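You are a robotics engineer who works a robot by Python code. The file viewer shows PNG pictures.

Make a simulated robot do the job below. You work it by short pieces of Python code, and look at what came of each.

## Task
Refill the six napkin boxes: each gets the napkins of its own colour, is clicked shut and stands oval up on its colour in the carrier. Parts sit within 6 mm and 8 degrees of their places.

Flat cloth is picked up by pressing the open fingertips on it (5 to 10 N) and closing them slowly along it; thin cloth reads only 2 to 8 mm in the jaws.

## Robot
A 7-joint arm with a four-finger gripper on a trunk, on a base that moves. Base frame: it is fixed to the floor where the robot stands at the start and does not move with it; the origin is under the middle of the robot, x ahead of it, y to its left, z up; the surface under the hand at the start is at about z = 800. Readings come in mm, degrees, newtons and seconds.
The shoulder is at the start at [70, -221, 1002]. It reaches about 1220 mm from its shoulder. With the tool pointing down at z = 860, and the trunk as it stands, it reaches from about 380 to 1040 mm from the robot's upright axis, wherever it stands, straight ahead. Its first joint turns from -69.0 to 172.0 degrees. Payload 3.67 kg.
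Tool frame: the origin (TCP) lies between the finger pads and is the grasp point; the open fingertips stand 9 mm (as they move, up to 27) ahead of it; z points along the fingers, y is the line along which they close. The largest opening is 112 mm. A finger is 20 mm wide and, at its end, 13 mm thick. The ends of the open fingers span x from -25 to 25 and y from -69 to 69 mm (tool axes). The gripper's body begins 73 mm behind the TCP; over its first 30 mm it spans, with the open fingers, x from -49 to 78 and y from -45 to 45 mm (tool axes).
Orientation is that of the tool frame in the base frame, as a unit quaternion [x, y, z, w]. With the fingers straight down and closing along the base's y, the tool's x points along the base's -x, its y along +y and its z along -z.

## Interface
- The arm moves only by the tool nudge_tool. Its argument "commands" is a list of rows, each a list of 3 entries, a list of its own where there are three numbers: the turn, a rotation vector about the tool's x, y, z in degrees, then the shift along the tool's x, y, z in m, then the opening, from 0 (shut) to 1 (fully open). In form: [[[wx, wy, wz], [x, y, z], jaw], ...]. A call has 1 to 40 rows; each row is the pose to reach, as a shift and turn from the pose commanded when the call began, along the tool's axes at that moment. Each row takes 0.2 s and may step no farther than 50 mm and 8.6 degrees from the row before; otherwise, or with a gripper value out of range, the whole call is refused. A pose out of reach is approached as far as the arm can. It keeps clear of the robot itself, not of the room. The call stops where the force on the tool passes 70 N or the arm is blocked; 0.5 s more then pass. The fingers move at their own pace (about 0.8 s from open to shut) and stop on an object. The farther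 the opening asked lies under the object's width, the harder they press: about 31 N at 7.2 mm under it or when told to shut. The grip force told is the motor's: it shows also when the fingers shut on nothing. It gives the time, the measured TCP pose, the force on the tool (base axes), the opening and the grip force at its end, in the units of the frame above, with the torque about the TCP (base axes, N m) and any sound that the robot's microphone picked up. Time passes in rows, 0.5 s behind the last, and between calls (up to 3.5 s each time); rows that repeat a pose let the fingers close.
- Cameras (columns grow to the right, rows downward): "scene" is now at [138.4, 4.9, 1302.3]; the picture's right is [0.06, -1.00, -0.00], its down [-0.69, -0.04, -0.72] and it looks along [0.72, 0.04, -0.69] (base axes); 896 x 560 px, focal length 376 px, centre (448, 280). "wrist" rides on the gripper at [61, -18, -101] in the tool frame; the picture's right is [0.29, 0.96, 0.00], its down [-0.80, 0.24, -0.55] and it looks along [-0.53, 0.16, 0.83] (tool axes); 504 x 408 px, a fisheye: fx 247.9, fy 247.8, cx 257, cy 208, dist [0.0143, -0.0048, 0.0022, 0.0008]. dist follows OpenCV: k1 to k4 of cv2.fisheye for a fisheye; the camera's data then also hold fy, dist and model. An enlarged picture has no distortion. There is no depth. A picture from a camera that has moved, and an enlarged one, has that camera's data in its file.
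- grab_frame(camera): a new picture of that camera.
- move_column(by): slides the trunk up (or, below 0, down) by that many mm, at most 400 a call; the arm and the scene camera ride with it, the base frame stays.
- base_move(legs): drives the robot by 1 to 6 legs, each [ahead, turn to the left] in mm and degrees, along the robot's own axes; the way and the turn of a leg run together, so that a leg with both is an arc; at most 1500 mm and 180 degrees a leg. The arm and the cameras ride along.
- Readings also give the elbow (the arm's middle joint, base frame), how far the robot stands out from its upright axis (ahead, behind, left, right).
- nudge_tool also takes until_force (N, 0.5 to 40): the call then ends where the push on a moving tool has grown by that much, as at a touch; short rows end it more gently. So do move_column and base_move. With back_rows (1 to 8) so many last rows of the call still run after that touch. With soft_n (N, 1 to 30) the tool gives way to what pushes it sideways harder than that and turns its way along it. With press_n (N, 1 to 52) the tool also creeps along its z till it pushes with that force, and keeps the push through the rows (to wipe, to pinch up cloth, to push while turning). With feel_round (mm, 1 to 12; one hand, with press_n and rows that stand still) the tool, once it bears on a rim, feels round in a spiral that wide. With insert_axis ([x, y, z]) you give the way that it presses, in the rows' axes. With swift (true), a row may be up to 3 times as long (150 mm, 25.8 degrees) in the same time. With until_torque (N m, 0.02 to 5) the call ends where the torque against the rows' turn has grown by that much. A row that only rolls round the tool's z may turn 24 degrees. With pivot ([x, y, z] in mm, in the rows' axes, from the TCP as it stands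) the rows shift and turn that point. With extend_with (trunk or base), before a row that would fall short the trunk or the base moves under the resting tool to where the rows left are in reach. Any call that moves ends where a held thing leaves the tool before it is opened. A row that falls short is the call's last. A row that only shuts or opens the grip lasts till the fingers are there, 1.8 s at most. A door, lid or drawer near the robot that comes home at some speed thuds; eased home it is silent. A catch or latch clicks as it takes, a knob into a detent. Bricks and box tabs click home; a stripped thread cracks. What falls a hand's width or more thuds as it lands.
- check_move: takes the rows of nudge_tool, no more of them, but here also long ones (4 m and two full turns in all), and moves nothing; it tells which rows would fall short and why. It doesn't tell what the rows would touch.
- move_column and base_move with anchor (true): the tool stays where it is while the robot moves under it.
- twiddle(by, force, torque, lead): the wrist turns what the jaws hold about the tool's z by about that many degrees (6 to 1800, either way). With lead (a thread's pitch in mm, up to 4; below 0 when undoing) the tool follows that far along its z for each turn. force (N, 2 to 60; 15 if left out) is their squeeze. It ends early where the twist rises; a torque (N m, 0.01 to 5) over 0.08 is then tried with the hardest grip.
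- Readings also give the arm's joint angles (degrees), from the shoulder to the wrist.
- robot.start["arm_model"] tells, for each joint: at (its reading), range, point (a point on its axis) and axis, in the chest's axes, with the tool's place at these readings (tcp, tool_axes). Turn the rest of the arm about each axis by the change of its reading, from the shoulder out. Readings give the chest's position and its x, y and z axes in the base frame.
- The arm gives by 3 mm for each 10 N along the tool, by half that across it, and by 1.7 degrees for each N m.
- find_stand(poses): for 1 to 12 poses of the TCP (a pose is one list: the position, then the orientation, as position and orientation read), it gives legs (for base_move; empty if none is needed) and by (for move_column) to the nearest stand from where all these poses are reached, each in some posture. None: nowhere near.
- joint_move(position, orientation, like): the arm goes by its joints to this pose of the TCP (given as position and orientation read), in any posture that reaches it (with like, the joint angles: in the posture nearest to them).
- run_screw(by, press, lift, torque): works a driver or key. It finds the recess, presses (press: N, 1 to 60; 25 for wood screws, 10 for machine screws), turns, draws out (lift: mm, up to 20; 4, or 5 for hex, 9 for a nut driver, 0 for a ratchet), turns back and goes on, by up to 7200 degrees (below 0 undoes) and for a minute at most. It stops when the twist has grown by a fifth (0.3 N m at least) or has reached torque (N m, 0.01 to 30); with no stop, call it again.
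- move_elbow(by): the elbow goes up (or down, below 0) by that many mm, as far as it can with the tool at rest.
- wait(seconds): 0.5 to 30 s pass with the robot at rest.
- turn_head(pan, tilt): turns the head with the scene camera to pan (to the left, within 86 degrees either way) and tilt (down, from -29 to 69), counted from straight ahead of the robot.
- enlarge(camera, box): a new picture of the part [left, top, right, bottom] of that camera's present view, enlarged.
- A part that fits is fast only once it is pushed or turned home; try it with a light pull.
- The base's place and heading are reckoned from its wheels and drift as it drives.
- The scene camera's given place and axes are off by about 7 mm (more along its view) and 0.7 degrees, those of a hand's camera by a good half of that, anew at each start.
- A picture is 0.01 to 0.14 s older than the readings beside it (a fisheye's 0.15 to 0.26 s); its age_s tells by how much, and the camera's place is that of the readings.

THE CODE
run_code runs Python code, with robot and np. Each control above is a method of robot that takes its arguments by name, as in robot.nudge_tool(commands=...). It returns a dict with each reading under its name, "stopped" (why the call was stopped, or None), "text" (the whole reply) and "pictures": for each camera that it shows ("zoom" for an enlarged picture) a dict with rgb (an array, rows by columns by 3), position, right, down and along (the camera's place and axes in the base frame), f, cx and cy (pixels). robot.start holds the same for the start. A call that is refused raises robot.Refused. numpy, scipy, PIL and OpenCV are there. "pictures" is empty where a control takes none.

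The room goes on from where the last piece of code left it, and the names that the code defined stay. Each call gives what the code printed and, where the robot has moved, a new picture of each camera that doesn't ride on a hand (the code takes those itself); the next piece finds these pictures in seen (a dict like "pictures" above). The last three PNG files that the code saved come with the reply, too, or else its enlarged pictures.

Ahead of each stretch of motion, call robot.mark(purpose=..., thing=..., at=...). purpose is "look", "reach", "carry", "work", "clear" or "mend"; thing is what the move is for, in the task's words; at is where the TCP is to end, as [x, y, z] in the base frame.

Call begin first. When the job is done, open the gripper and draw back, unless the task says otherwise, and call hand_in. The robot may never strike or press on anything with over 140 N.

Request:
begin()

```text
The code runs in /workdir/runs/start0.
t: 0.0
position: [453.4, 288.5, 1088.1]
orientation: [-0.001, 1.0, 0.0, 0.0]
force: [1.0, -1.5, -0.2]
wrist_torque: [0.04, -0.01, 0.01]
gripper_width: 112.0
grip_force: 0.0
joint angles: [122.1, 0.4, 96.2, 98.5, 122.7, 90.9, -79.8]
elbow: [509.5, -188.3, 1282.3]
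trunk travel left (down, up): [-450.0, 390.0]
robot x, y, heading: [-1.7, 0.1, -0.2]
stands out: [597.0, 280.0, 367.0, 300.0]
chest position: [-0.4, -0.5, 1001.9]
chest axes: [[1.0, 0.0, -0.0002], [0.0, 1.0, 0.0001], [0.0002, -0.0001, 1.0]]
head pan, tilt: [3.3, 43.6]
at 0 s; pictures: scene
```

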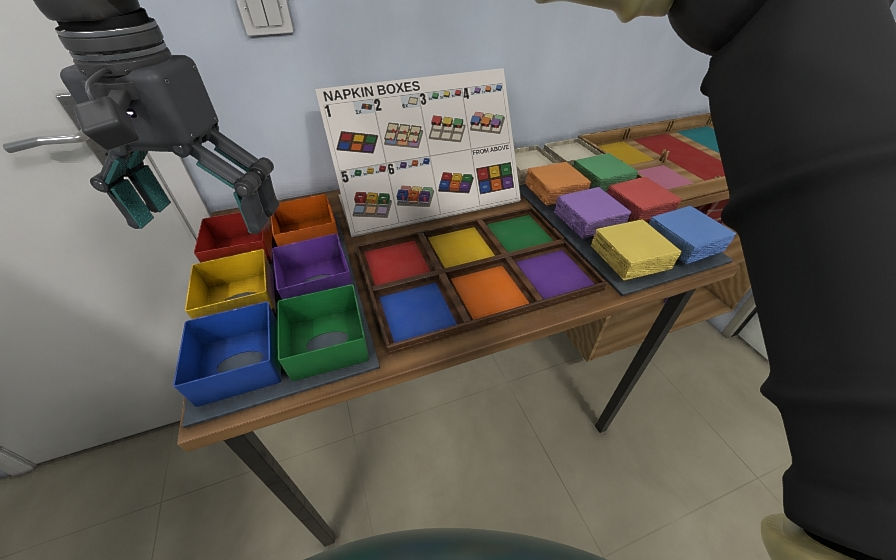

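```python
print(robot.start.keys())
print(robot.start['arm_model'])
print({k:v for k,v in robot.start['pictures']['scene'].items() if k!='rgb'})
from PIL import Image
def sv(p,name): Image.fromarray(p['rgb']).save(name)
r=robot.enlarge(camera='scene',box=[310,60,530,240]); sv(r['pictures']['zoom'],'a.png'); print(r['pictures']['zoom']['rgb'].shape)
r=robot.enlarge(camera='scene',box=[500,110,760,310]); sv(r['pictures']['zoom'],'b.png')
r=robot.enlarge(camera='scene',box=[160,180,400,430]); sv(r['pictures']['zoom'],'c.png')
```

```text
dict_keys(['stopped', 'text', 't', 'position', 'orientation', 'force', 'wrist_torque', 'gripper_width', 'grip_force', 'joint angles', 'elbow', 'trunk travel left (down, up)', 'robot x, y, heading', 'stands out', 'chest position', 'chest axes', 'head pan, tilt', 'pictures', 'arm_model'])
{'at': [122.14, 0.39, 96.2, 98.5, 122.66, 90.88, -79.8], 'range': [[-66.0, 170.0], [-23.0, 147.0], [-147.0, 147.0], [2.0, 144.0], [-164.0, 164.0], [-115.0, 115.0], [-172.0, 172.0]], 'point': [[69.8, -136.1, 0.1], [69.8, -221.4, 0.1], [201.9, -222.5, 83.1], [508.2, -188.6, 280.3], [511.4, -32.3, 302.4], [453.9, 289.0, 307.4], [454.0, 289.0, 252.4]], 'axis': [[0.0, -1.0, 0.0001], [0.5322, -0.0001, -0.8466], [0.8466, -0.0068, 0.5322], [-0.5297, -0.1079, 0.8413], [-0.1762, 0.9842, 0.0153], [-0.9843, -0.1763, -0.0008], [0.0008, 0.0001, -1.0]], 'slides': [False, False, False, False, False, False, False], 'tcp': [454.1, 289.0, 85.9], 'tool_axes': [[-1.0, 0.0008, -0.0008], [0.0008, 1.0, 0.0001], [0.0008, 0.0001, -1.0]]}
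{'position': array([ 138.4,    4.9, 1302.3]), 'right': array([ 5.690e-02, -9.984e-01, -1.000e-04]), 'down': array([-0.6886, -0.0392, -0.7241]), 'along': array([ 0.7229,  0.0413, -0.6897]), 'f': 375.9, 'cx': 448.0, 'cy': 280.0, 'age_s': 0.015}
(560, 896, 3)
at 0 s; pictures: a.png, b.png, c.png
```

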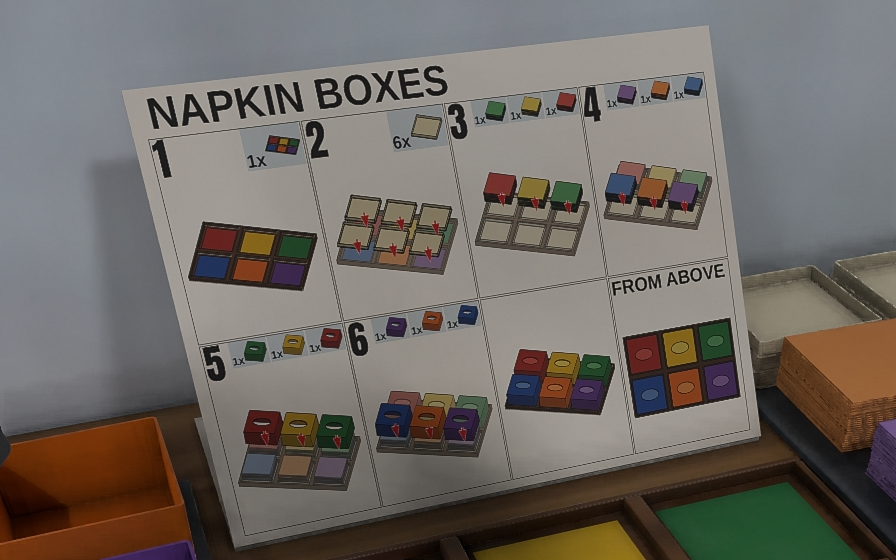

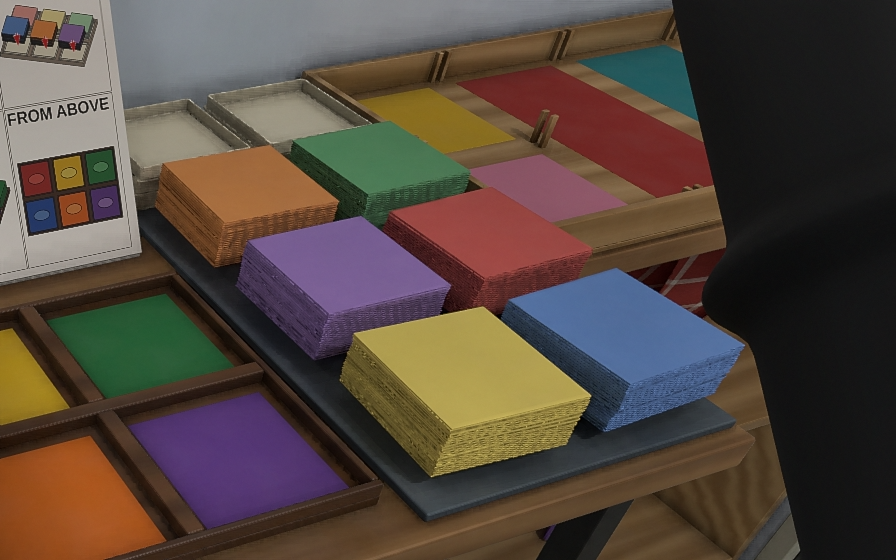

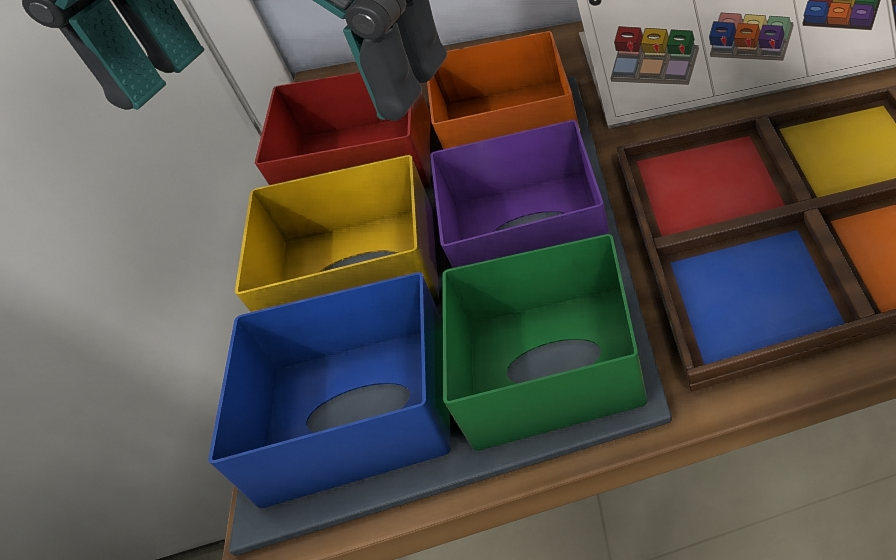

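```python
r=robot.enlarge(camera='scene',box=[320,85,430,165]); sv(r['pictures']['zoom'],'a.png')
r=robot.enlarge(camera='scene',box=[410,75,520,155]); sv(r['pictures']['zoom'],'b.png')
r=robot.enlarge(camera='scene',box=[335,140,525,235]); sv(r['pictures']['zoom'],'c.png')
```

```text
at 0 s; pictures: a.png, b.png, c.png
```

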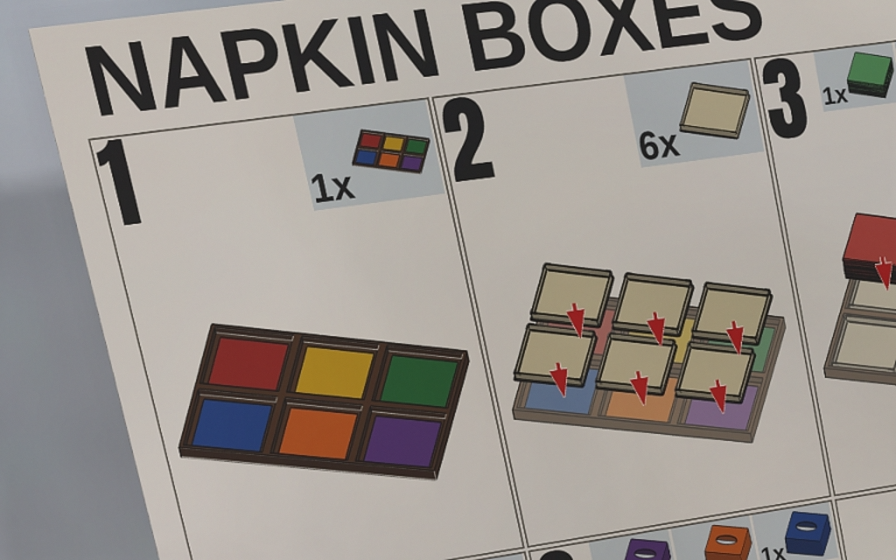

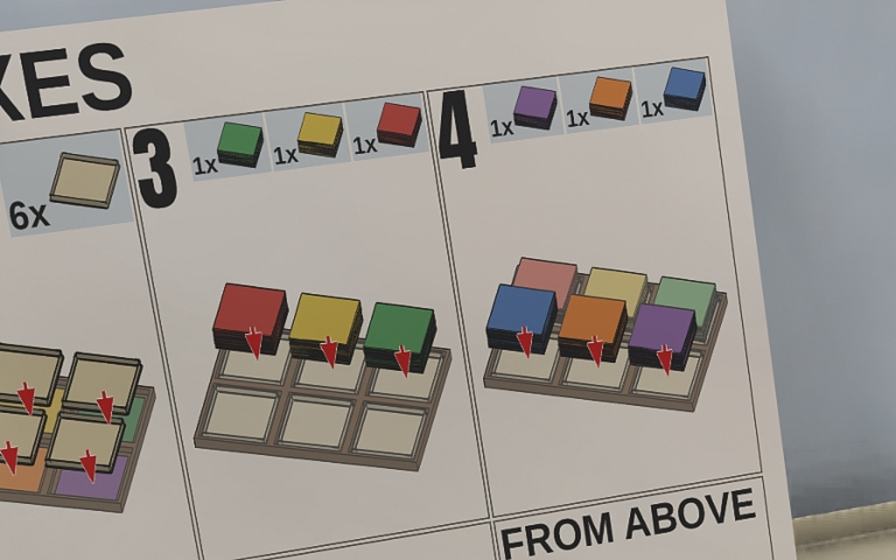

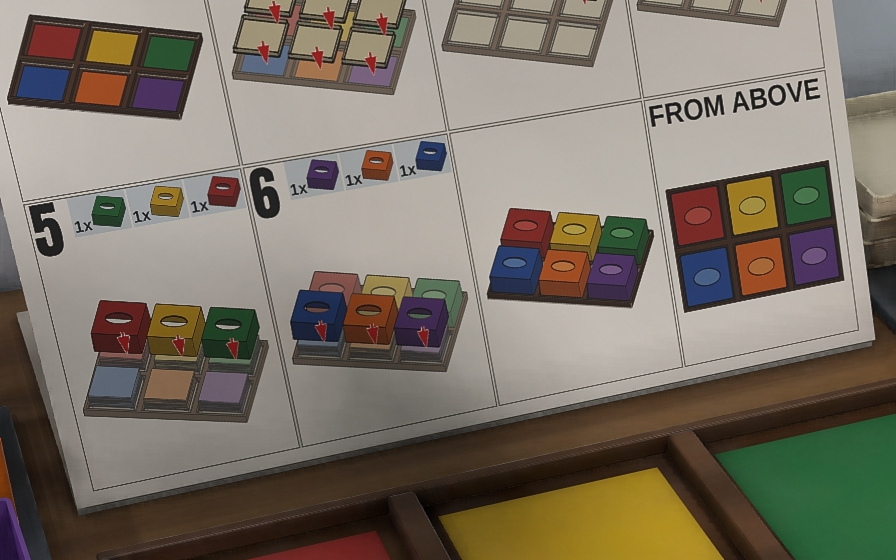

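```python
r=robot.enlarge(camera='scene',box=[500,125,620,200]); sv(r['pictures']['zoom'],'a.png')
r=robot.enlarge(camera='scene',box=[345,195,615,365]); sv(r['pictures']['zoom'],'b.png')
r=robot.grab_frame(camera='wrist'); sv(r['pictures']['wrist'],'c.png'); print({k:v for k,v in r['pictures']['wrist'].items() if k!='rgb'})
```

```text
{'position': array([ 393.7,  270.2, 1189.6]), 'right': array([-0.2874,  0.9578,  0.0014]), 'down': array([0.7972, 0.2385, 0.5547]), 'along': array([ 0.5309,  0.1605, -0.8321]), 'f': 247.9, 'cx': 257.0, 'cy': 208.0, 'fy': 247.8, 'dist': array([ 0.0143, -0.0048,  0.0022,  0.0008]), 'model': 'fisheye', 'age_s': 0.215}
at 0 s; pictures: a.png, b.png, c.png
```

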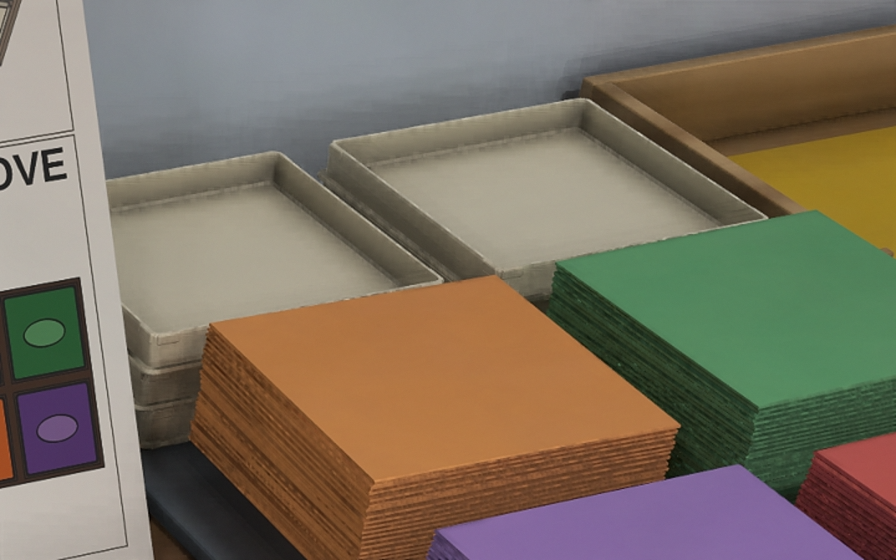

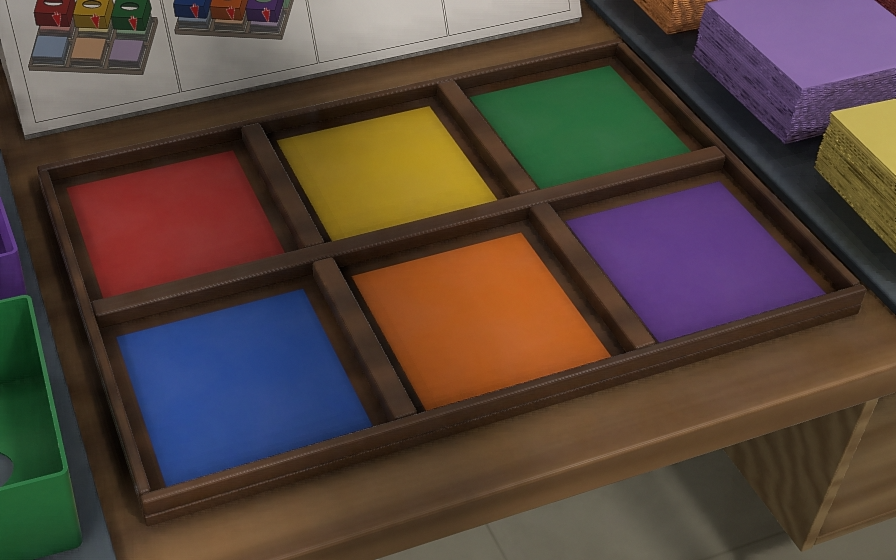

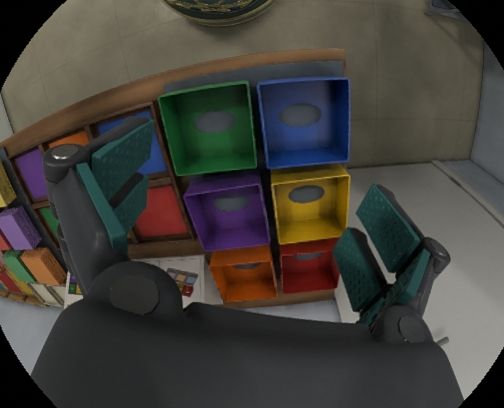

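```python
import cv2, json
from scipy.spatial.transform import Rotation as Rot
from scipy.optimize import least_squares
np.set_printoptions(precision=2,suppress=True,linewidth=160)
def ray(p,u,v):
    if p.get('model')=='fisheye':
        K=np.array([[p['f'],0,p['cx']],[0,p['fy'],p['cy']],[0,0,1.]])
        x,y=cv2.fisheye.undistortPoints(np.array([[[u,v]]],float),K,np.array(p['dist'],float))[0,0]
    else:
        x=(u-p['cx'])/p['f']; y=(v-p['cy'])/p.get('fy',p['f'])
    d=x*np.array(p['right'])+y*np.array(p['down'])+np.array(p['along'])
    return np.array(p['position'],float), d/np.linalg.norm(d)
def onz(p,u,v,z):
    o,d=ray(p,u,v); return o+d*(z-o[2])/d[2]
def proj(p,P):
    P=np.atleast_2d(np.array(P,float))-np.array(p['position'])
    C=np.stack([P@np.array(p['right']),P@np.array(p['down']),P@np.array(p['along'])],1)
    if p.get('model')=='fisheye':
        r=np.hypot(C[:,0],C[:,1]); th=np.arctan2(r,C[:,2]); k=p['dist']
        td=th*(1+k[0]*th**2+k[1]*th**4+k[2]*th**6+k[3]*th**8); s=td/np.maximum(r,1e-9)
        return np.stack([p['f']*C[:,0]*s+p['cx'],p['fy']*C[:,1]*s+p['cy']],1)
    return np.stack([p['f']*C[:,0]/C[:,2]+p['cx'],p.get('fy',p['f'])*C[:,1]/C[:,2]+p['cy']],1)
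def tri(*obs):
    A=np.zeros((3,3));b=np.zeros(3);R=[]
    for p,u,v in obs:
        o,d=ray(p,u,v); M=np.eye(3)-np.outer(d,d); A+=M;b+=M@o;R.append((o,M))
    X=np.linalg.solve(A,b); return X,[round(float(np.linalg.norm(M@(X-o))),1) for o,M in R]
def zoom(cam,box,name=None):
    p=robot.enlarge(camera=cam,box=[int(b) for b in box])['pictures']['zoom']
    if name: sv(p,name)
    return p
W0=r['pictures']['wrist']; S0=robot.start['pictures']['scene']
zw0=zoom('wrist',[150,60,370,240],'a.png'); print(zw0['rgb'].shape,{k:v for k,v in zw0.items() if k!='rgb'})
zs0=zoom('scene',[165,270,385,420],'b.png'); print({k:v for k,v in zs0.items() if k!='rgb'})
zw1=zoom('wrist',[165,160,365,320],'c.png')
```

```text
(504, 504, 3) {'position': array([ 393.7,  270.2, 1189.6]), 'right': array([-0.29,  0.96,  0.  ]), 'down': array([0.8 , 0.24, 0.55]), 'along': array([ 0.53,  0.16, -0.83]), 'f': 463.6, 'cx': 243.8, 'cy': 389.9, 'age_s': 0.215}
{'position': array([ 138.4,    4.9, 1302.3]), 'right': array([ 0.06, -1.  , -0.  ]), 'down': array([-0.69, -0.04, -0.72]), 'along': array([ 0.72,  0.04, -0.69]), 'f': 1403.4, 'cx': 1093.9, 'cy': 37.3, 'age_s': 0.015}
at 0 s; pictures: a.png, b.png, c.png
```

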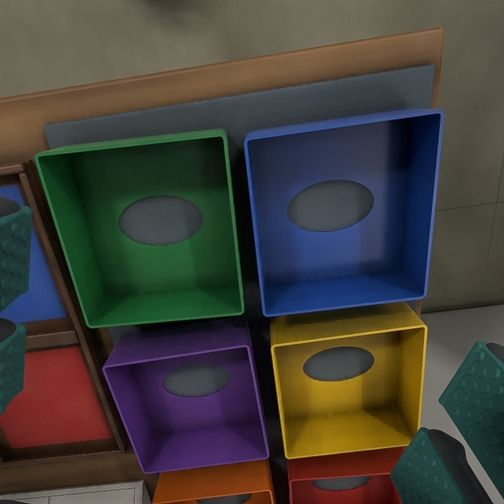

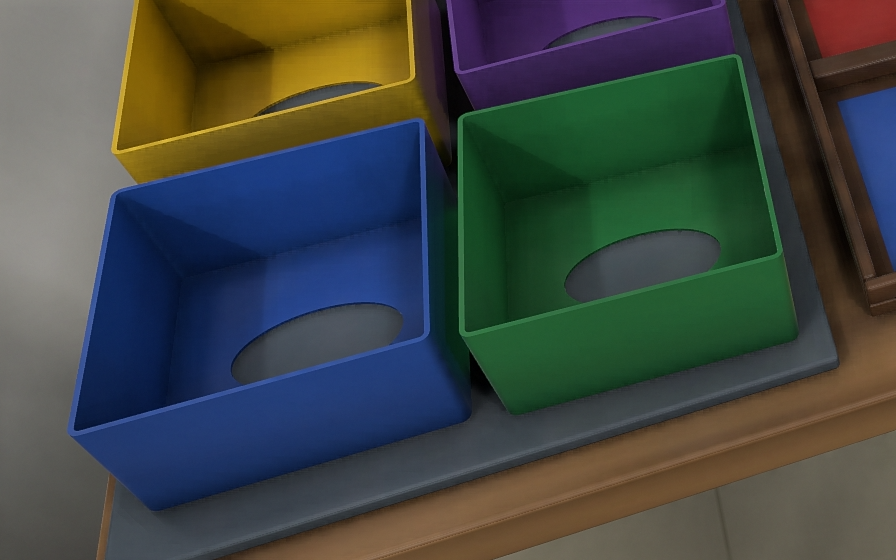

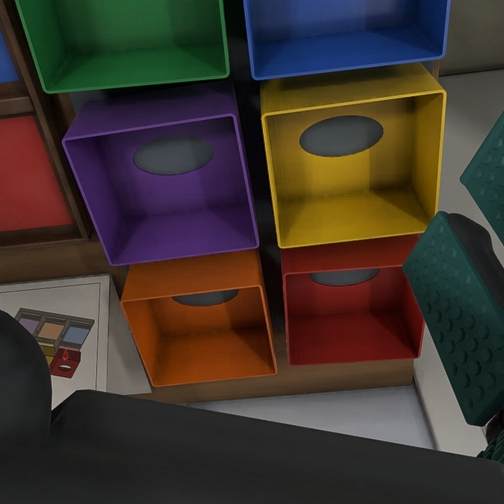

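```python
pts={'bNL':((68,434),(443,110)),'bNR':((430,341),(244,131)),'bFR':((424,118),(261,317)),'bFL':((112,191),(429,300)),
'gNL':((460,337),(227,129)),'gNR':((784,255),(34,154)),'gFR':((741,53),(87,328)),'gFL':((458,115),(244,316)),
'matNR':((840,360),(45,125))}
X={}
for k,(a,b) in pts.items():
    X[k],e=tri((zs0,*a),(zw0,*b)); print(k,X[k],e)
for c in 'bg':
    for a,b in [('NL','NR'),('NR','FR'),('FR','FL'),('FL','NL')]:
        d=X[c+b]-X[c+a]; print(c,a,b,np.linalg.norm(d).round(1),np.degrees(np.arctan2(d[1],d[0])).round(1))
for k,uv in {'b bottom NL':(157,511),'b bottom NR':(471,415),'g bNL':(512,415),'g bNR':(798,338)}.items():
    print(k,[onz(zs0,*uv,z) for z in (800,805)])
for k,uv in {'NL':(392,352),'NR':(603,287),'FR':(531,208),'FL':(357,248)}.items():
    print('carrier',k,onz(S0,*uv,815))
for k,uv in {'NL':(178,443),'NR':(738,268)}.items():
    print('table',k,onz(S0,*uv,795))
```

```text
bNL [376.34 386.04 860.61] [5.7, 5.7]
bNR [422.45 274.5  856.72] [5.4, 5.4]
bFR [543.33 327.16 847.61] [3.3, 3.3]
bFL [491.92 443.31 851.  ] [7.0, 7.0]
gNL [424.59 263.9  856.75] [5.5, 5.5]
gNR [473.06 149.29 853.59] [3.0, 3.0]
gFR [592.21 195.46 848.08] [2.0, 2.0]
gFL [547.39 314.03 845.76] [3.4, 3.4]
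matNR [465.4  133.8  791.72] [3.7, 3.7]
b NL NR 120.8 -67.5
b NR FR 132.2 23.5
b FR FL 127.1 113.9
b FL NL 129.3 -153.6
g NL NR 124.5 -67.1
g NR FR 127.9 21.2
g FR FL 126.8 110.7
g FL NL 133.1 -157.8
b bottom NL [array([381.73, 378.43, 800.  ]), array([379.31, 374.71, 805.  ])]
b bottom NR [array([429.33, 274.01, 800.  ]), array([426.44, 271.33, 805.  ])]
g bNL [array([430.27, 257.44, 800.  ]), array([427.37, 254.93, 805.  ])]
g bNR [array([473.35, 149.62, 800.  ]), array([470.02, 148.18, 805.  ])]
carrier NL [481.08 112.27 815.  ]
carrier NR [ 646.71 -252.26  815.  ]
carrier FR [ 905.45 -146.89  815.  ]
carrier FL [734.1  227.07 815.  ]
table NL [332.22 379.67 795.  ]
table NR [ 738.63 -548.84  795.  ]
at 0 s; pictures: none, as the robot has not moved
```

```python
zn0=zoom('scene',[585,195,745,300],'a.png')
zn1=zoom('scene',[520,145,690,250],'b.png')
zb0=zoom('scene',[505,130,615,200],'c.png')
```

```text
at 0 s; pictures: a.png, b.png, c.png
```

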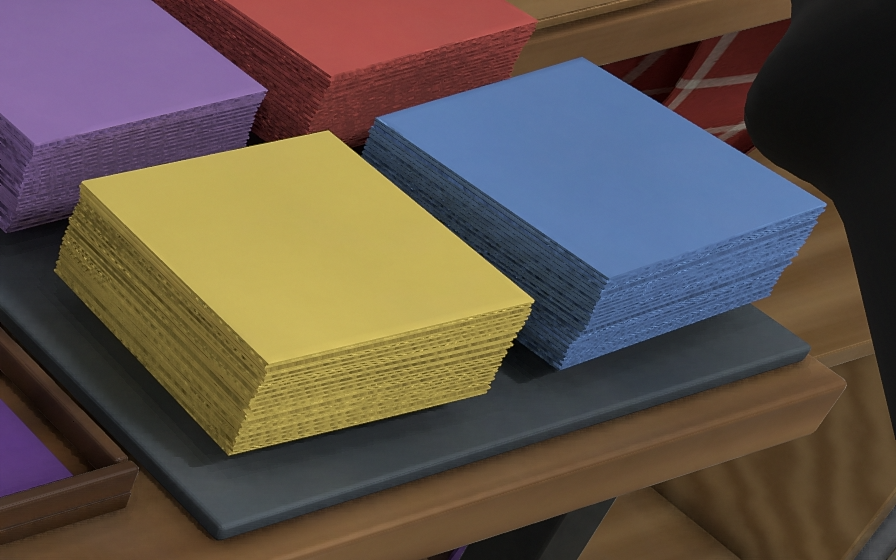

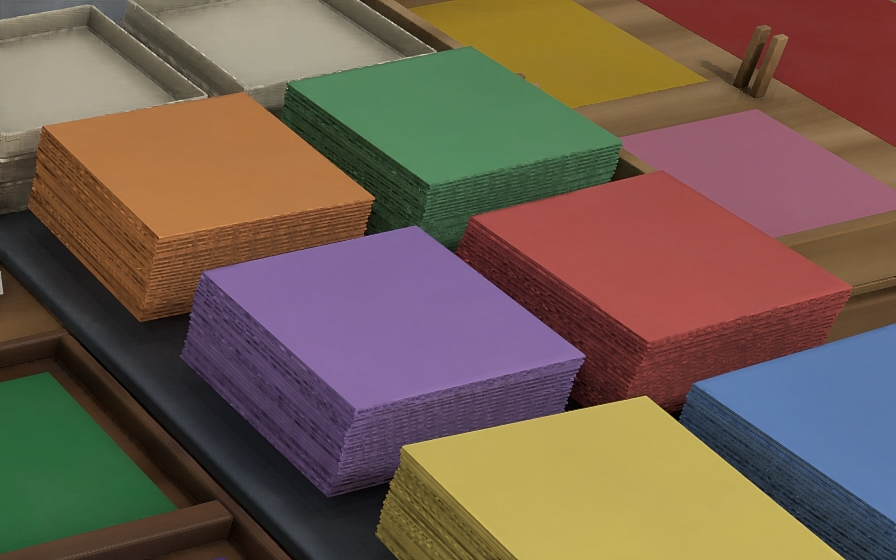

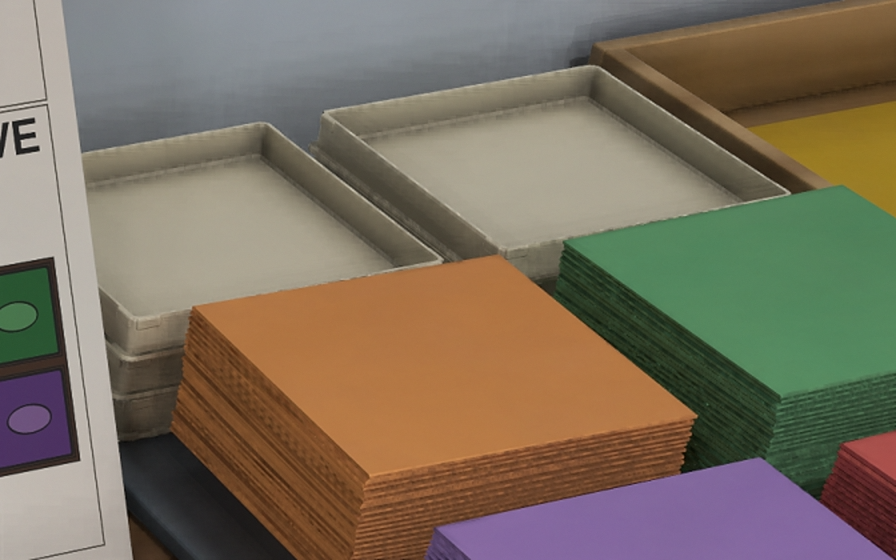

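```python
def height(p,bot,top,z0):
    B=onz(p,*bot,z0); o,d=ray(p,*top)
    t=((B-o)[:2]@d[:2])/(d[:2]@d[:2]); return (o+t*d)[2]-z0
print('napk h',height(zn0,(230,455),(268,364),800),height(zn0,(487,393),(534,300),800),height(zn0,(560,369),(608,279),800),height(zn1,(330,496),(357,411),800))
print('cover h',height(zs0,(157,511),(70,434),800),height(zs0,(798,338),(783,255),800),height(zs0,(512,415),(461,337),800))
def quad(p,cs,z,name=''):
    P=np.array([onz(p,*c,z) for c in cs]); d=np.roll(P,-1,0)-P
    print(name,'c',P.mean(0),'len',np.linalg.norm(d,axis=1).round(1),'ang',np.degrees(np.arctan2(d[:,1],d[:,0])).round(1)); return P
for z in (845,):
    quad(zn0,[(268,364),(534,300),(328,130),(81,182)],z,'yellow')
    quad(zn0,[(608,279),(826,205),(581,57),(376,118)],z,'blue')
    quad(zn1,[(357,411),(585,356),(416,226),(202,272)],z,'purple')
    quad(zn1,[(649,343),(852,287),(661,171),(470,217)],z,'red')
    quad(zn1,[(159,238),(375,198),(244,93),(42,126)],z,'orange')
    quad(zn1,[(429,185),(623,143),(471,46),(287,82)],z,'green')
    quad(zb0,[(505,253),(792,194),(595,64),(320,111)],z,'base R')
quad(zs0,[(68,434),(430,341),(424,118),(112,191)],862,'blue cover')
quad(zs0,[(460,337),(784,255),(741,53),(458,115)],862,'green cover')
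quad(zw0,[(443,110),(244,131),(261,317),(429,300)],862,'blue cover W')
quad(zw0,[(227,129),(34,154),(87,328),(244,316)],862,'green cover W')
quad(zw0,[(373,203),(331,180),(288,208),(331,231)],802,'oval W')
quad(zw0,[(202,218),(161,196),(119,222),(161,245)],802,'oval W')
```

```text
napk h 43.39137294959437 44.278269506545485 43.02201444280604 42.667628603746834
cover h 59.99866112243603 56.007891493741795 57.284948908758906
yellow c [ 754.65 -336.44  845.  ] len [113.5 112.  113.8 112.1] ang [ -68.8   21.   111.2 -158.9]
blue c [ 812.26 -466.64  845.  ] len [113.5 112.4 112.4 112.1] ang [ -63.4   26.9  116.7 -153.6]
purple c [ 883.69 -279.52  845.  ] len [111.9 112.2 112.1 112.2] ang [ -66.2   23.7  113.8 -156.1]
red c [ 941.24 -409.19  845.  ] len [113.1 111.2 111.4 111.8] ang [ -64.    26.4  115.7 -154.4]
orange c [1012.79 -221.88  845.  ] len [112.4 110.8 111.7 111.7] ang [ -68.2   22.5  111.4 -157.9]
green c [1070.18 -351.02  845.  ] len [112.7 112.1 112.9 112.1] ang [ -65.6   24.4  114.4 -155.5]
base R c [1164.39 -284.47  845.  ] len [115.9 113.5 115.1 116.7] ang [ -64.7   24.   113.7 -156.3]
blue cover c [455.19 347.05 862.  ] len [120.1 120.3 120.3 118.1] ang [ -68.    23.3  113.  -156.6]
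green cover c [502.93 223.27 862.  ] len [120.5 119.3 120.9 119.2] ang [ -68.4   21.6  111.7 -158.2]
blue cover W c [452.63 359.7  862.  ] len [121.1 125.9 126.9 123.9] ang [ -68.    22.7  113.  -154.6]
green cover W c [502.13 233.93 862.  ] len [123.4 122.2 122.8 125.9] ang [ -66.9   21.8  111.4 -158.5]
oval W c [452.86 360.59 802.  ] len [38.9 38.1 40.3 37.8] ang [-99.  -40.6  80.3 141.7]
oval W c [502.79 233.39 802.  ] len [35.5 41.  37.1 41.3] ang [-101.3  -44.5   76.7  138.3]
at 0 s; pictures: none, as the robot has not moved
```

```python
zg0=zoom('scene',[80,110,290,245],'a.png')
zgw1=zoom('wrist',[30,100,180,290],'b.png')
zgw2=zoom('wrist',[320,170,470,350],'c.png')
print(robot.start['text'])
```

```text
t: 0.0
position: [453.4, 288.5, 1088.1]
orientation: [-0.001, 1.0, 0.0, 0.0]
force: [1.0, -1.5, -0.2]
wrist_torque: [0.04, -0.01, 0.01]
gripper_width: 112.0
grip_force: 0.0
joint angles: [122.1, 0.4, 96.2, 98.5, 122.7, 90.9, -79.8]
elbow: [509.5, -188.3, 1282.3]
trunk travel left (down, up): [-450.0, 390.0]
robot x, y, heading: [-1.7, 0.1, -0.2]
stands out: [597.0, 280.0, 367.0, 300.0]
chest position: [-0.4, -0.5, 1001.9]
chest axes: [[1.0, 0.0, -0.0002], [0.0, 1.0, 0.0001], [0.0002, -0.0001, 1.0]]
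head pan, tilt: [3.3, 43.6]
at 0 s; pictures: a.png, b.png, c.png
```

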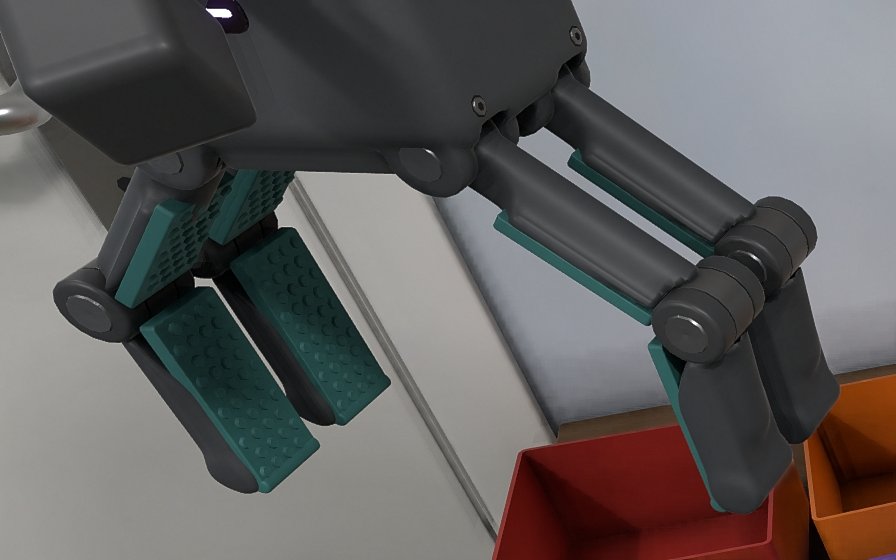

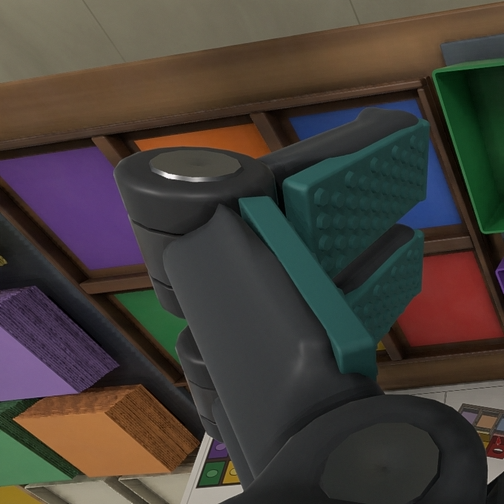

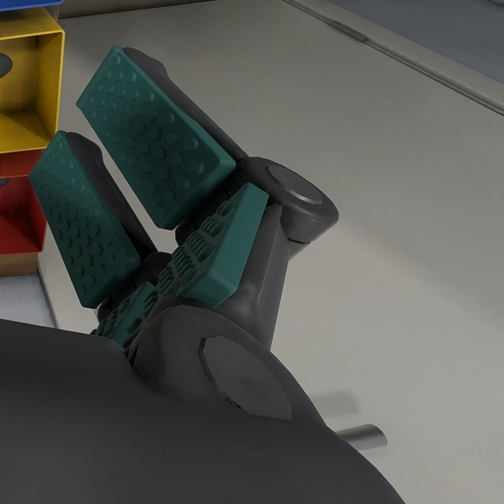

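```python
AM=robot.start['arm_model']
Q0=np.array(AM['at']); AX=np.array(AM['axis']); AX/=np.linalg.norm(AX,axis=1)[:,None]; PT=np.array(AM['point']); RNG=np.array(AM['range'])
def fk(q,full=False):
    R=np.eye(3); t=np.zeros(3); pts=[];axs=[]
    for i in range(7):
        pts.append(R@PT[i]+t); axs.append(R@AX[i])
        Ri=Rot.from_rotvec(AX[i]*np.radians(q[i]-Q0[i])).as_matrix()
        t=t+R@(PT[i]-Ri@PT[i]); R=R@Ri
    p=R@np.array(AM['tcp'])+t; Rt=R@np.array(AM['tool_axes']).T
    return (p,Rt,np.array(pts),np.array(axs)) if full else (p,Rt)
print(fk(np.zeros(7),True))
def corr(p,c):
    q=dict(p); R=np.stack([p['right'],p['down'],p['along']],1)
    U,_,Vt=np.linalg.svd(R); R=U@Vt
    q['position']=np.array(p['position'])+R@np.array(c[:3]); R2=R@Rot.from_rotvec(np.radians(c[3:6])).as_matrix()
    q['right'],q['down'],q['along']=R2.T; return q
def pose(r): return np.array(r['position'],float),Rot.from_quat(r['orientation']).as_matrix()
P0,R0=pose(robot.start)
tips=[(zg0,(268,491),(25,56,9)),(zg0,(320,445),(5,56,9)),(zg0,(343,424),(-5,56,9)),(zg0,(391,381),(-25,56,9)),
(zgw2,(112,46),(25,56,9)),(zgw2,(76,103),(5,56,9)),(zgw2,(58,131),(-5,56,9)),(zgw2,(29,177),(-25,56,9)),
(zgw1,(430,124),(25,-56,9)),(zgw1,(427,196),(5,-56,9)),(zgw1,(423,231),(-5,-56,9)),(zgw1,(420,286),(-25,-56,9))]
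for p,uv,T in tips: print(uv,proj(p,P0+R0@np.array(T))[0])
for i in range(4):
    Xx,e=tri((tips[i][0],*tips[i][1]),(tips[i+4][0],*tips[i+4][1])); print(R0.T@(Xx-P0),e)
```

```text
(array([   70.02,  -221.57, -1221.48]), array([[-1.,  0.,  0.],
       [ 0.,  1., -0.],
       [-0., -0., -1.]]), array([[   69.8 ,  -136.1 ,     0.1 ],
       [   69.79,  -221.4 ,     0.11],
       [   69.8 ,  -221.46,  -155.9 ],
       [   33.3 ,  -221.53,  -519.94],
       [   69.86,  -221.52,  -673.54],
       [   69.96,  -221.55,  -999.98],
       [   70.  ,  -221.51, -1054.98]]), array([[ 0., -1.,  0.],
       [-1., -0., -0.],
       [ 0., -0., -1.],
       [-0.,  1., -0.],
       [ 0., -0., -1.],
       [-0., -1.,  0.],
       [ 0., -0., -1.]]))
(268, 491) [207.01 493.28]
(320, 445) [260.51 446.31]
(343, 424) [285.81 424.1 ]
(391, 381) [333.76 382.  ]
(112, 46) [111.86  34.02]
(76, 103) [74.15 93.4 ]
(58, 131) [ 57.47 119.66]
(29, 177) [ 27.69 166.57]
(430, 124) [435.18 114.58]
(427, 196) [431.42 191.22]
(423, 231) [429.79 224.47]
(420, 286) [426.93 282.87]
[17.3  56.35 14.34] [5.6, 5.6]
[-5.23 58.79 16.96] [5.8, 5.8]
[-18.99  61.94  20.1 ] [5.1, 5.1]
[-45.36  66.03  24.25] [5.0, 5.0]
at 0 s; pictures: none, as the robot has not moved
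```

```python
def rz(a):
    a=np.radians(a); return np.array([[np.cos(a),-np.sin(a),0],[np.sin(a),np.cos(a),0],[0,0,1]])
SQ={'NL':(-1,1),'NR':(-1,-1),'FR':(1,-1),'FL':(1,1)}
def corner(c,yaw,w,k,z): return np.array([c[0],c[1],z])+rz(yaw)@np.array([SQ[k][0]*w/2,SQ[k][1]*w/2,0])
obsC=[('b',zs0,'S',[(68,434),(430,341),(424,118),(112,191)]),('g',zs0,'S',[(460,337),(784,255),(741,53),(458,115)]),
('b',zw0,'W',[(443,110),(244,131),(261,317),(429,300)]),('g',zw0,'W',[(227,129),(34,154),(87,328),(244,316)]),
('y',zw1,'W',[(447,90),(261,113),(277,249),(435,234)]),('p',zw1,'W',[(237,113),(63,139),(108,266),(259,248)]),
('o',zw1,'W',[(265,284),(121,298),(153,387),(277,374)]),('r',zw1,'W',[None,(283,275),(288,366),(420,358)])]
obsN=[('Y',zn0,'S',[(268,364),(534,300),(328,130),(81,182)]),('B',zn0,'S',[(608,279),(826,205),(581,57),(376,118)]),
('P',zn1,'S',[(357,411),(585,356),(416,226),(202,272)]),('R',zn1,'S',[(649,343),(852,287),(661,171),(470,217)]),
('O',zn1,'S',[(159,238),(375,198),(244,93),(42,126)]),('G',zn1,'S',[(429,185),(623,143),(471,46),(287,82)]),
('P',zgw1,'W',[(7,289),None,None,(69,396)]),('O',zgw1,'W',[(88,391),(15,418),(74,475),(145,474)])]
bots=[('b',zs0,'NL',(157,511)),('b',zs0,'NR',(471,415)),('g',zs0,'NL',(512,415)),('g',zs0,'NR',(798,338)),('Y',zn0,'NL',(230,455)),('Y',zn0,'NR',(487,393)),('B',zn0,'NL',(560,369)),('P',zn1,'NL',(330,496))]
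names=list('bgyporYBPROG')
init={'b':(455,355),'g':(503,230),'y':(580,410),'p':(630,285),'o':(760,340),'r':(710,465),'Y':(755,-336),'B':(812,-467),'P':(884,-280),'R':(941,-409),'O':(1013,-222),'G':(1070,-351)}
def resid(x,pr=False):
    cS,cW=x[:6],x[6:12]; zm,hc,hn,wc,wn,tz=x[12:18]; o={n:x[18+3*i:21+3*i] for i,n in enumerate(names)}
    res=[]
    for p,uv,T in tips:
        res+=list((proj(corr(p,cS if p is zg0 else cW),P0+R0@np.array([T[0],T[1],tz]))[0]-uv)/(4 if p is zg0 else 3))
    for L,w,h in ((obsC,wc,hc),(obsN,wn,hn)):
        for n,p,t,uvs in L:
            pc=corr(p,cS if t=='S' else cW)
            for k,uv in zip(SQ,uvs):
                if uv is None: continue
                e=proj(pc,corner(o[n],o[n][2],w,k,zm+h))[0]-uv
                if pr: print(n,t,k,e)
                res+=list(e/1.5)
    for n,p,k,uv in bots:
        res+=list((proj(corr(p,cS),corner(o[n],o[n][2],wc if n.islower() else wn,k,zm))[0]-uv)/3)
    res+=list(cS/np.array([5,5,10,.5,.5,.5]))+list(cW/np.array([3,3,5,.3,.3,.3]))+[(tz-9)/1]
    return np.array(res)
x0=np.r_[np.zeros(12),800,58,44,120,111,9,np.array([[*init[n],23] for n in names]).ravel()]
s=least_squares(resid,x0,loss='soft_l1'); print(s.x[:6],s.x[6:12],s.x[12:18],s.cost); print(s.x[18:].reshape(-1,3))
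print(np.sqrt(np.diag(np.linalg.inv(s.jac.T@s.jac)))[:18])
print(resid(s.x,True)[:24])
```

```text
[-9.3   3.58 -8.85  0.08  0.05  0.23] [-0.42 -1.3   2.44  0.53  0.35 -0.25] [810.97  52.64  43.05 120.6  110.98   8.81] 116.82964515458912
[[ 449.22  357.82   23.17]
 [ 497.3   233.89   21.73]
 [ 578.08  421.2    24.86]
 [ 633.93  297.77   25.75]
 [ 775.93  365.69   25.11]
 [ 712.61  483.23   22.69]
 [ 736.98 -324.45   20.67]
 [ 793.23 -453.     26.35]
 [ 865.35 -268.82   23.49]
 [ 921.34 -396.91   25.56]
 [ 993.73 -212.59   21.7 ]
 [1049.38 -340.12   24.07]]
[5.87 2.09 7.1  0.14 0.25 0.21 0.68 0.89 1.06 0.26 0.23 0.23 7.82 1.94 1.25 2.72 2.63 1.  ]
b S NL [0.08 5.34]
b S NR [-0.25 -1.54]
b S FR [-0.16  0.13]
b S FL [1.42 1.31]
g S NL [0.28 0.49]
g S NR [-1.64 -0.63]
g S FR [-3.21 -0.6 ]
g S FL [-0.39 -0.06]
b W NL [1.32 1.43]
b W NR [0.11 4.69]
b W FR [-0.07 -0.64]
b W FL [-5.81  0.19]
g W NL [-0.9   3.21]
g W NR [-1.02 -3.87]
g W FR [-2.1 -1.5]
g W FL [-1.65 -1.56]
y W NL [0.03 0.29]
y W NR [0.32 0.05]
y W FR [0.23 0.33]
y W FL [-0.68 -1.13]
p W NL [0.19 0.12]
p W NR [-1.64 -1.77]
p W FR [1.1  0.69]
p W FL [0.18 1.13]
o W NL [-0.1  -0.68]
o W NR [-0.07  0.26]
o W FR [-0.92 -0.28]
o W FL [1.27 1.19]
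r W NR [-0.49 -2.46]
r W FR [0.29 1.42]
r W FL [0.26 0.79]
Y S NL [ 0.75 -0.35]
Y S NR [-0.28  1.03]
Y S FR [-0.71  0.65]
Y S FL [ 1.42 -0.4 ]
B S NL [ 1.13 -0.2 ]
B S NR [-0.53  0.09]
B S FR [0.5  0.08]
B S FL [-0.41  0.03]
P S NL [-0.85 -0.14]
P S NR [ 0.53 -0.43]
P S FR [ 0.45 -0.09]
P S FL [-0.22  0.1 ]
R S NL [ 0.34 -0.05]
R S NR [0.24 0.52]
R S FR [ 0.32 -0.77]
R S FL [-1.17 -0.01]
O S NL [0.34 0.54]
O S NR [-0.04 -0.  ]
O S FR [ 0.4  -1.19]
O S FL [0.54 0.26]
G S NL [-0.05 -0.08]
G S NR [-0.26 -0.05]
G S FR [-0.12  0.15]
G S FL [0.45 0.11]
P W NL [-32.62  16.08]
P W FL [ 2.14 -6.06]
O W NL [ 7.54 18.64]
O W NR [-13.77  -2.57]
O W FR [3.95 0.53]
O W FL [17.33 -3.12]
[ 0.99 -0.21  0.44 -0.15  0.59 -0.32 -0.23  0.15  0.96 -0.82  0.04  0.12  0.33 -0.4  -0.21  0.02  0.13 -1.53 -0.29  0.48  0.43  0.08  0.36  1.53]
at 0 s; pictures: none, as the robot has not moved
```

```python
def ik(p,R,q0,it=100,w=0.0):
    q=np.array(q0,float)
    mid=RNG.mean(1); half=(RNG[:,1]-RNG[:,0])/2
    for k in range(it):
        pp,RR,pts,axs=fk(q,True)
        e=np.r_[(p-pp)/300,Rot.from_matrix(R@RR.T).as_rotvec()]
        J=np.vstack([np.cross(axs,pp-pts).T/300,axs.T])
        Jp=J.T@np.linalg.inv(J@J.T+1e-3*np.eye(6))
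        g=-((q-mid)/half)**7*w
        dq=Jp@e+(np.eye(7)-Jp@J)@g
        m=np.abs(dq).max()
        if m>0.3: dq*=0.3/m
        q=np.clip(q+np.degrees(dq),RNG[:,0],RNG[:,1])
        if np.linalg.norm(e)<3e-4 and m<2e-3: break
    return q,np.linalg.norm(p-pp),np.degrees(np.linalg.norm(e[3:]))
def Rdown(xdir):
    x=np.array([np.cos(np.radians(xdir)),np.sin(np.radians(xdir)),0]); z=np.array([0,0,-1.]); return np.stack([x,np.cross(z,x),z],1)
def rx(a): return Rot.from_euler('x',a,degrees=True).as_matrix()
def ry(a): return Rot.from_euler('y',a,degrees=True).as_matrix()
from scipy.spatial.transform import Slerp
def follow(poses,stand,zc,q0,n=4,show=True):
    q=q0; out=[]; prev=None
    for name,p,R in poses:
        pc=rz(-stand[2])@(np.array(p,float)-[stand[0],stand[1],zc]); Rc=rz(-stand[2])@R
        if prev is None: prev=fk(q)
        sl=Slerp([0,1],Rot.from_matrix([prev[1],Rc]))
        for t in np.linspace(0,1,n+1)[1:]:
            q,e1,e2=ik(prev[0]*(1-t)+pc*t,sl(t).as_matrix(),q,it=30,w=0.1)
        prev=(pc,Rc); out.append((e1,e2))
        if show: print(name.ljust(10),q.round(0),round(e1,1),round(e2,1),'elbow',fk(q,True)[2][3].round(0))
    return out
Rv=Rdown(90)
flip=[('mid',(550,0,1000),Rv),('pick r',(790,160,880),rx(30)@Rv),('pick b',(495,150,880),rx(30)@Rv),('mid',(500,-200,1000),Rv),('set',(490,-380,935),rx(-60)@Rv),('over',(510,-430,1050),Rv),('pre2',(510,-520,910),rx(90)@Rv),('grip2',(510,-450,910),rx(90)@Rv),('place p',(510,-430,880),Rv),('place r',(650,-160,880),Rv),('baseR',(920,-730,860),Rdown(90)),('baseR2',(970,-730,960),Rdown(180)),('napk',(550,-730,830),Rdown(180))]
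for st in [(60,-200,0),(100,-150,0),(80,-250,0)]:
    print(st); follow(flip,st,1002,Q0)
```

```text
(60, -200, 0)
mid        [126.  10.  82. 110. 123.  78.   4.] 0.0 0.0 elbow [ 494. -275.  298.]
pick r     [101.   2.  83.  80. 111.  57. -16.] 0.1 0.0 elbow [ 582. -208.   99.]
pick b     [114.   3.  80. 116.  95.  44.  26.] 0.0 0.0 elbow [ 549. -208.  206.]
mid        [127.  34.  83. 131. 123.  81.   3.] 0.1 0.0 elbow [ 432. -478.  273.]
set        [147.  10.  44. 138. 121.  96.  -3.] 0.0 0.0 elbow [ 374. -285.  419.]
over       [141.  62.  72. 133. 126.  95. -21.] 0.0 0.0 elbow [ 251. -664.  208.]
pre2       [151. 114.  30. 128. 158.  66. -77.] 0.0 0.0 elbow [   7. -706. -182.]
grip2      [163. 114.  18. 133. 152.  58. -72.] 0.0 0.0 elbow [  42. -699. -206.]
place p    [132.  64.  60. 142. 107.  82. -17.] 0.0 0.0 elbow [ 274. -675.  157.]
place r    [121.  25.  68. 116. 112.  72.  -8.] 0.1 0.0 elbow [ 494. -412.  235.]
baseR      [114.  53.  59.  72. 107.  84. -75.] 0.0 0.0 elbow [ 388. -616.  121.]
baseR2     [ 112.   46.   69.   57.  105.   94. -171.] 0.0 0.0 elbow [ 432. -571.  134.]
napk       [ 119.   95.   69.  126.   92.   98. -149.] 0.0 0.0 elbow [  63. -742.  -18.]
(100, -150, 0)
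mid        [127.  15.  83. 119. 124.  77.   7.] 0.0 0.0 elbow [ 480. -323.  305.]
pick r     [103.   9.  82.  91. 109.  54. -11.] 0.1 0.0 elbow [ 577. -267.  112.]
pick b     [116.   6.  80. 125.  91.  44.  32.] 0.1 0.0 elbow [ 542. -244.  219.]
mid        [129.  40.  84. 138. 125.  82.   3.] 0.1 0.0 elbow [ 397. -529.  264.]
set        [149.  15.  42. 144. 119.  95.  -1.] 9.1 1.1 elbow [ 352. -330.  425.]
over       [143.  71.  74. 137. 127. 101. -23.] 0.0 0.0 elbow [ 202. -700.  159.]
pre2       [147. 122.  40. 127. 156.  76. -72.] 0.0 0.0 elbow [ -44. -677. -227.]
grip2      [152. 121.  33. 134. 152.  67. -69.] 0.0 0.0 elbow [ -22. -677. -236.]
place p    [128.  76.  67. 144. 106.  90. -21.] 22.2 2.6 elbow [ 206. -717.   89.]
place r    [119.  32.  71. 124. 109.  75.  -5.] 0.1 0.0 elbow [ 474. -471.  214.]
baseR      [115.  59.  61.  76. 104.  86. -77.] 0.0 0.0 elbow [ 345. -651.  106.]
baseR2     [ 114.   52.   69.   62.  103.   95. -172.] 0.0 0.1 elbow [ 392. -611.  128.]
napk       [ 113.  102.   76.  125.   91.  100. -156.] 0.0 0.0 elbow [   3. -737.  -38.]
(80, -250, 0)
mid        [125.   4.  85. 107. 123.  79.   7.] 0.0 0.0 elbow [ 500. -225.  295.]
pick r     [101.  -2.  84.  77. 109.  57. -14.] 0.1 0.0 elbow [ 579. -163.   95.]
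pick b     [113.  -3.  81. 112.  94.  45.  28.] 0.0 0.0 elbow [ 546. -155.  201.]
mid        [126.  27.  86. 129. 123.  80.   8.] 0.1 0.0 elbow [ 459. -426.  280.]
set        [145.   6.  50. 136. 126.  98.   1.] 0.0 0.0 elbow [ 389. -248.  412.]
over       [139.  57.  76. 135. 128.  92. -15.] 0.0 0.0 elbow [ 282. -637.  233.]
pre2       [150. 112.  29. 134. 157.  59. -78.] 0.0 0.0 elbow [   8. -710. -170.]
grip2      [166. 115.  12. 139. 148.  52. -69.] 0.0 0.0 elbow [  54. -696. -215.]
place p    [131.  57.  62. 144. 109.  77. -10.] 5.3 0.6 elbow [ 316. -638.  194.]
place r    [121.  20.  70. 115. 113.  71.  -4.] 0.1 0.0 elbow [ 508. -365.  244.]
baseR      [115.  53.  59.  79. 107.  83. -69.] 0.0 0.0 elbow [ 382. -619.  128.]
baseR2     [ 115.   47.   67.   66.  107.   93. -164.] 0.0 0.0 elbow [ 420. -579.  146.]
napk       [ 121.   94.   67.  131.   94.   98. -142.] 0.0 0.0 elbow [  72. -742.  -16.]
at 0 s; pictures: none, as the robot has not moved
```

```python
robot.mark(purpose='reach',thing='napkin box bases (stand before the carrier)',at=[430,220,1088])
r=robot.base_move(legs=[[0,-60]]); print(r['text'])
WA=robot.grab_frame(camera='wrist')['pictures']['wrist']; sv(WA,'a.png')
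```

```text
t: 3.1
position: [476.0, -251.1, 1086.5]
orientation: [0.502, 0.865, 0.0, 0.0]
force: [-0.2, 0.2, -0.2]
wrist_torque: [0.0, 0.03, -0.01]
gripper_width: 112.0
grip_force: 0.1
joint angles: [122.1, 0.4, 96.2, 98.5, 122.6, 90.9, -79.8]
elbow: [87.4, -532.7, 1280.5]
trunk travel left (down, up): [-450.0, 390.0]
robot x, y, heading: [-0.0, -0.6, -60.2]
stands out: [597.0, 280.0, 367.0, 300.0]
chest position: [-0.3, -0.4, 1001.9]
chest axes: [[0.4959, -0.8684, -0.0002], [0.8684, 0.4959, -0.0003], [0.0003, 0.0, 1.0]]
head pan, tilt: [3.3, 43.6]
at 3 s; pictures: scene, a.png
```

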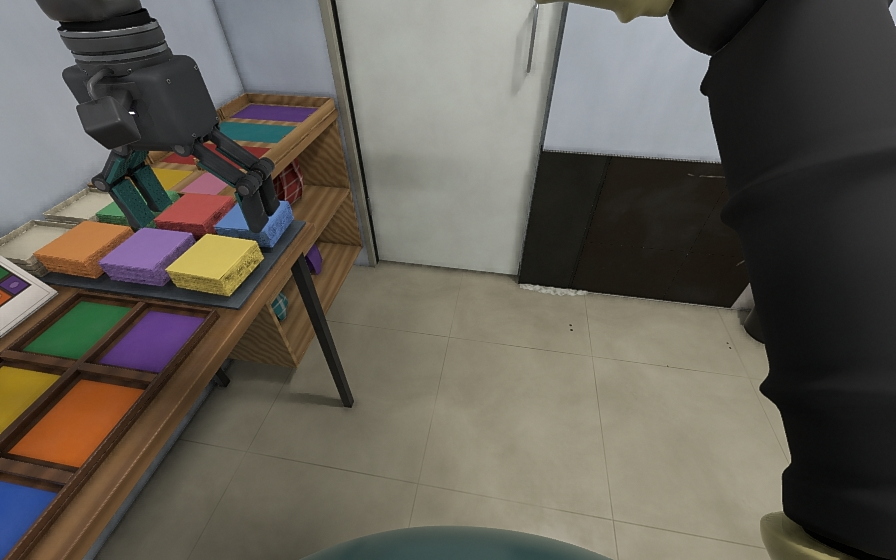

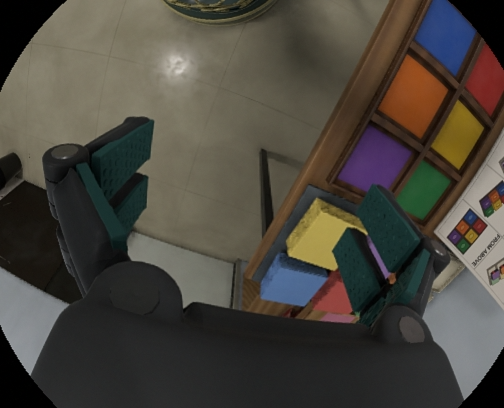

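```python
SA=seen['scene']
zA_s1=zoom('scene',[140,190,320,305]); zA_s2=zoom('scene',[0,280,240,480]); zA_s3=zoom('scene',[0,170,200,295],'a.png')
zA_w1=zoom('wrist',[245,180,385,320]); zA_w2=zoom('wrist',[320,40,504,240])
r=robot.base_move(legs=[[260,0]]); print(r['text'])
WB=robot.grab_frame(camera='wrist')['pictures']['wrist']; sv(WB,'b.png')
```

```text
t: 5.2
position: [602.0, -475.8, 1087.5]
orientation: [0.502, 0.865, 0.0, 0.0]
force: [0.0, -0.7, 0.1]
wrist_torque: [0.02, 0.0, -0.04]
gripper_width: 112.0
grip_force: 0.1
joint angles: [122.1, 0.4, 96.2, 98.5, 122.6, 90.9, -79.8]
elbow: [213.8, -758.9, 1281.5]
trunk travel left (down, up): [-450.0, 390.0]
robot x, y, heading: [121.9, -224.1, -60.0]
stands out: [597.0, 280.0, 367.0, 300.0]
chest position: [126.2, -224.2, 1001.3]
chest axes: [[0.4962, -0.8682, -0.0005], [0.8682, 0.4962, 0.0001], [0.0002, -0.0005, 1.0]]
head pan, tilt: [3.3, 43.6]
at 5 s; pictures: scene, a.png, b.png
```

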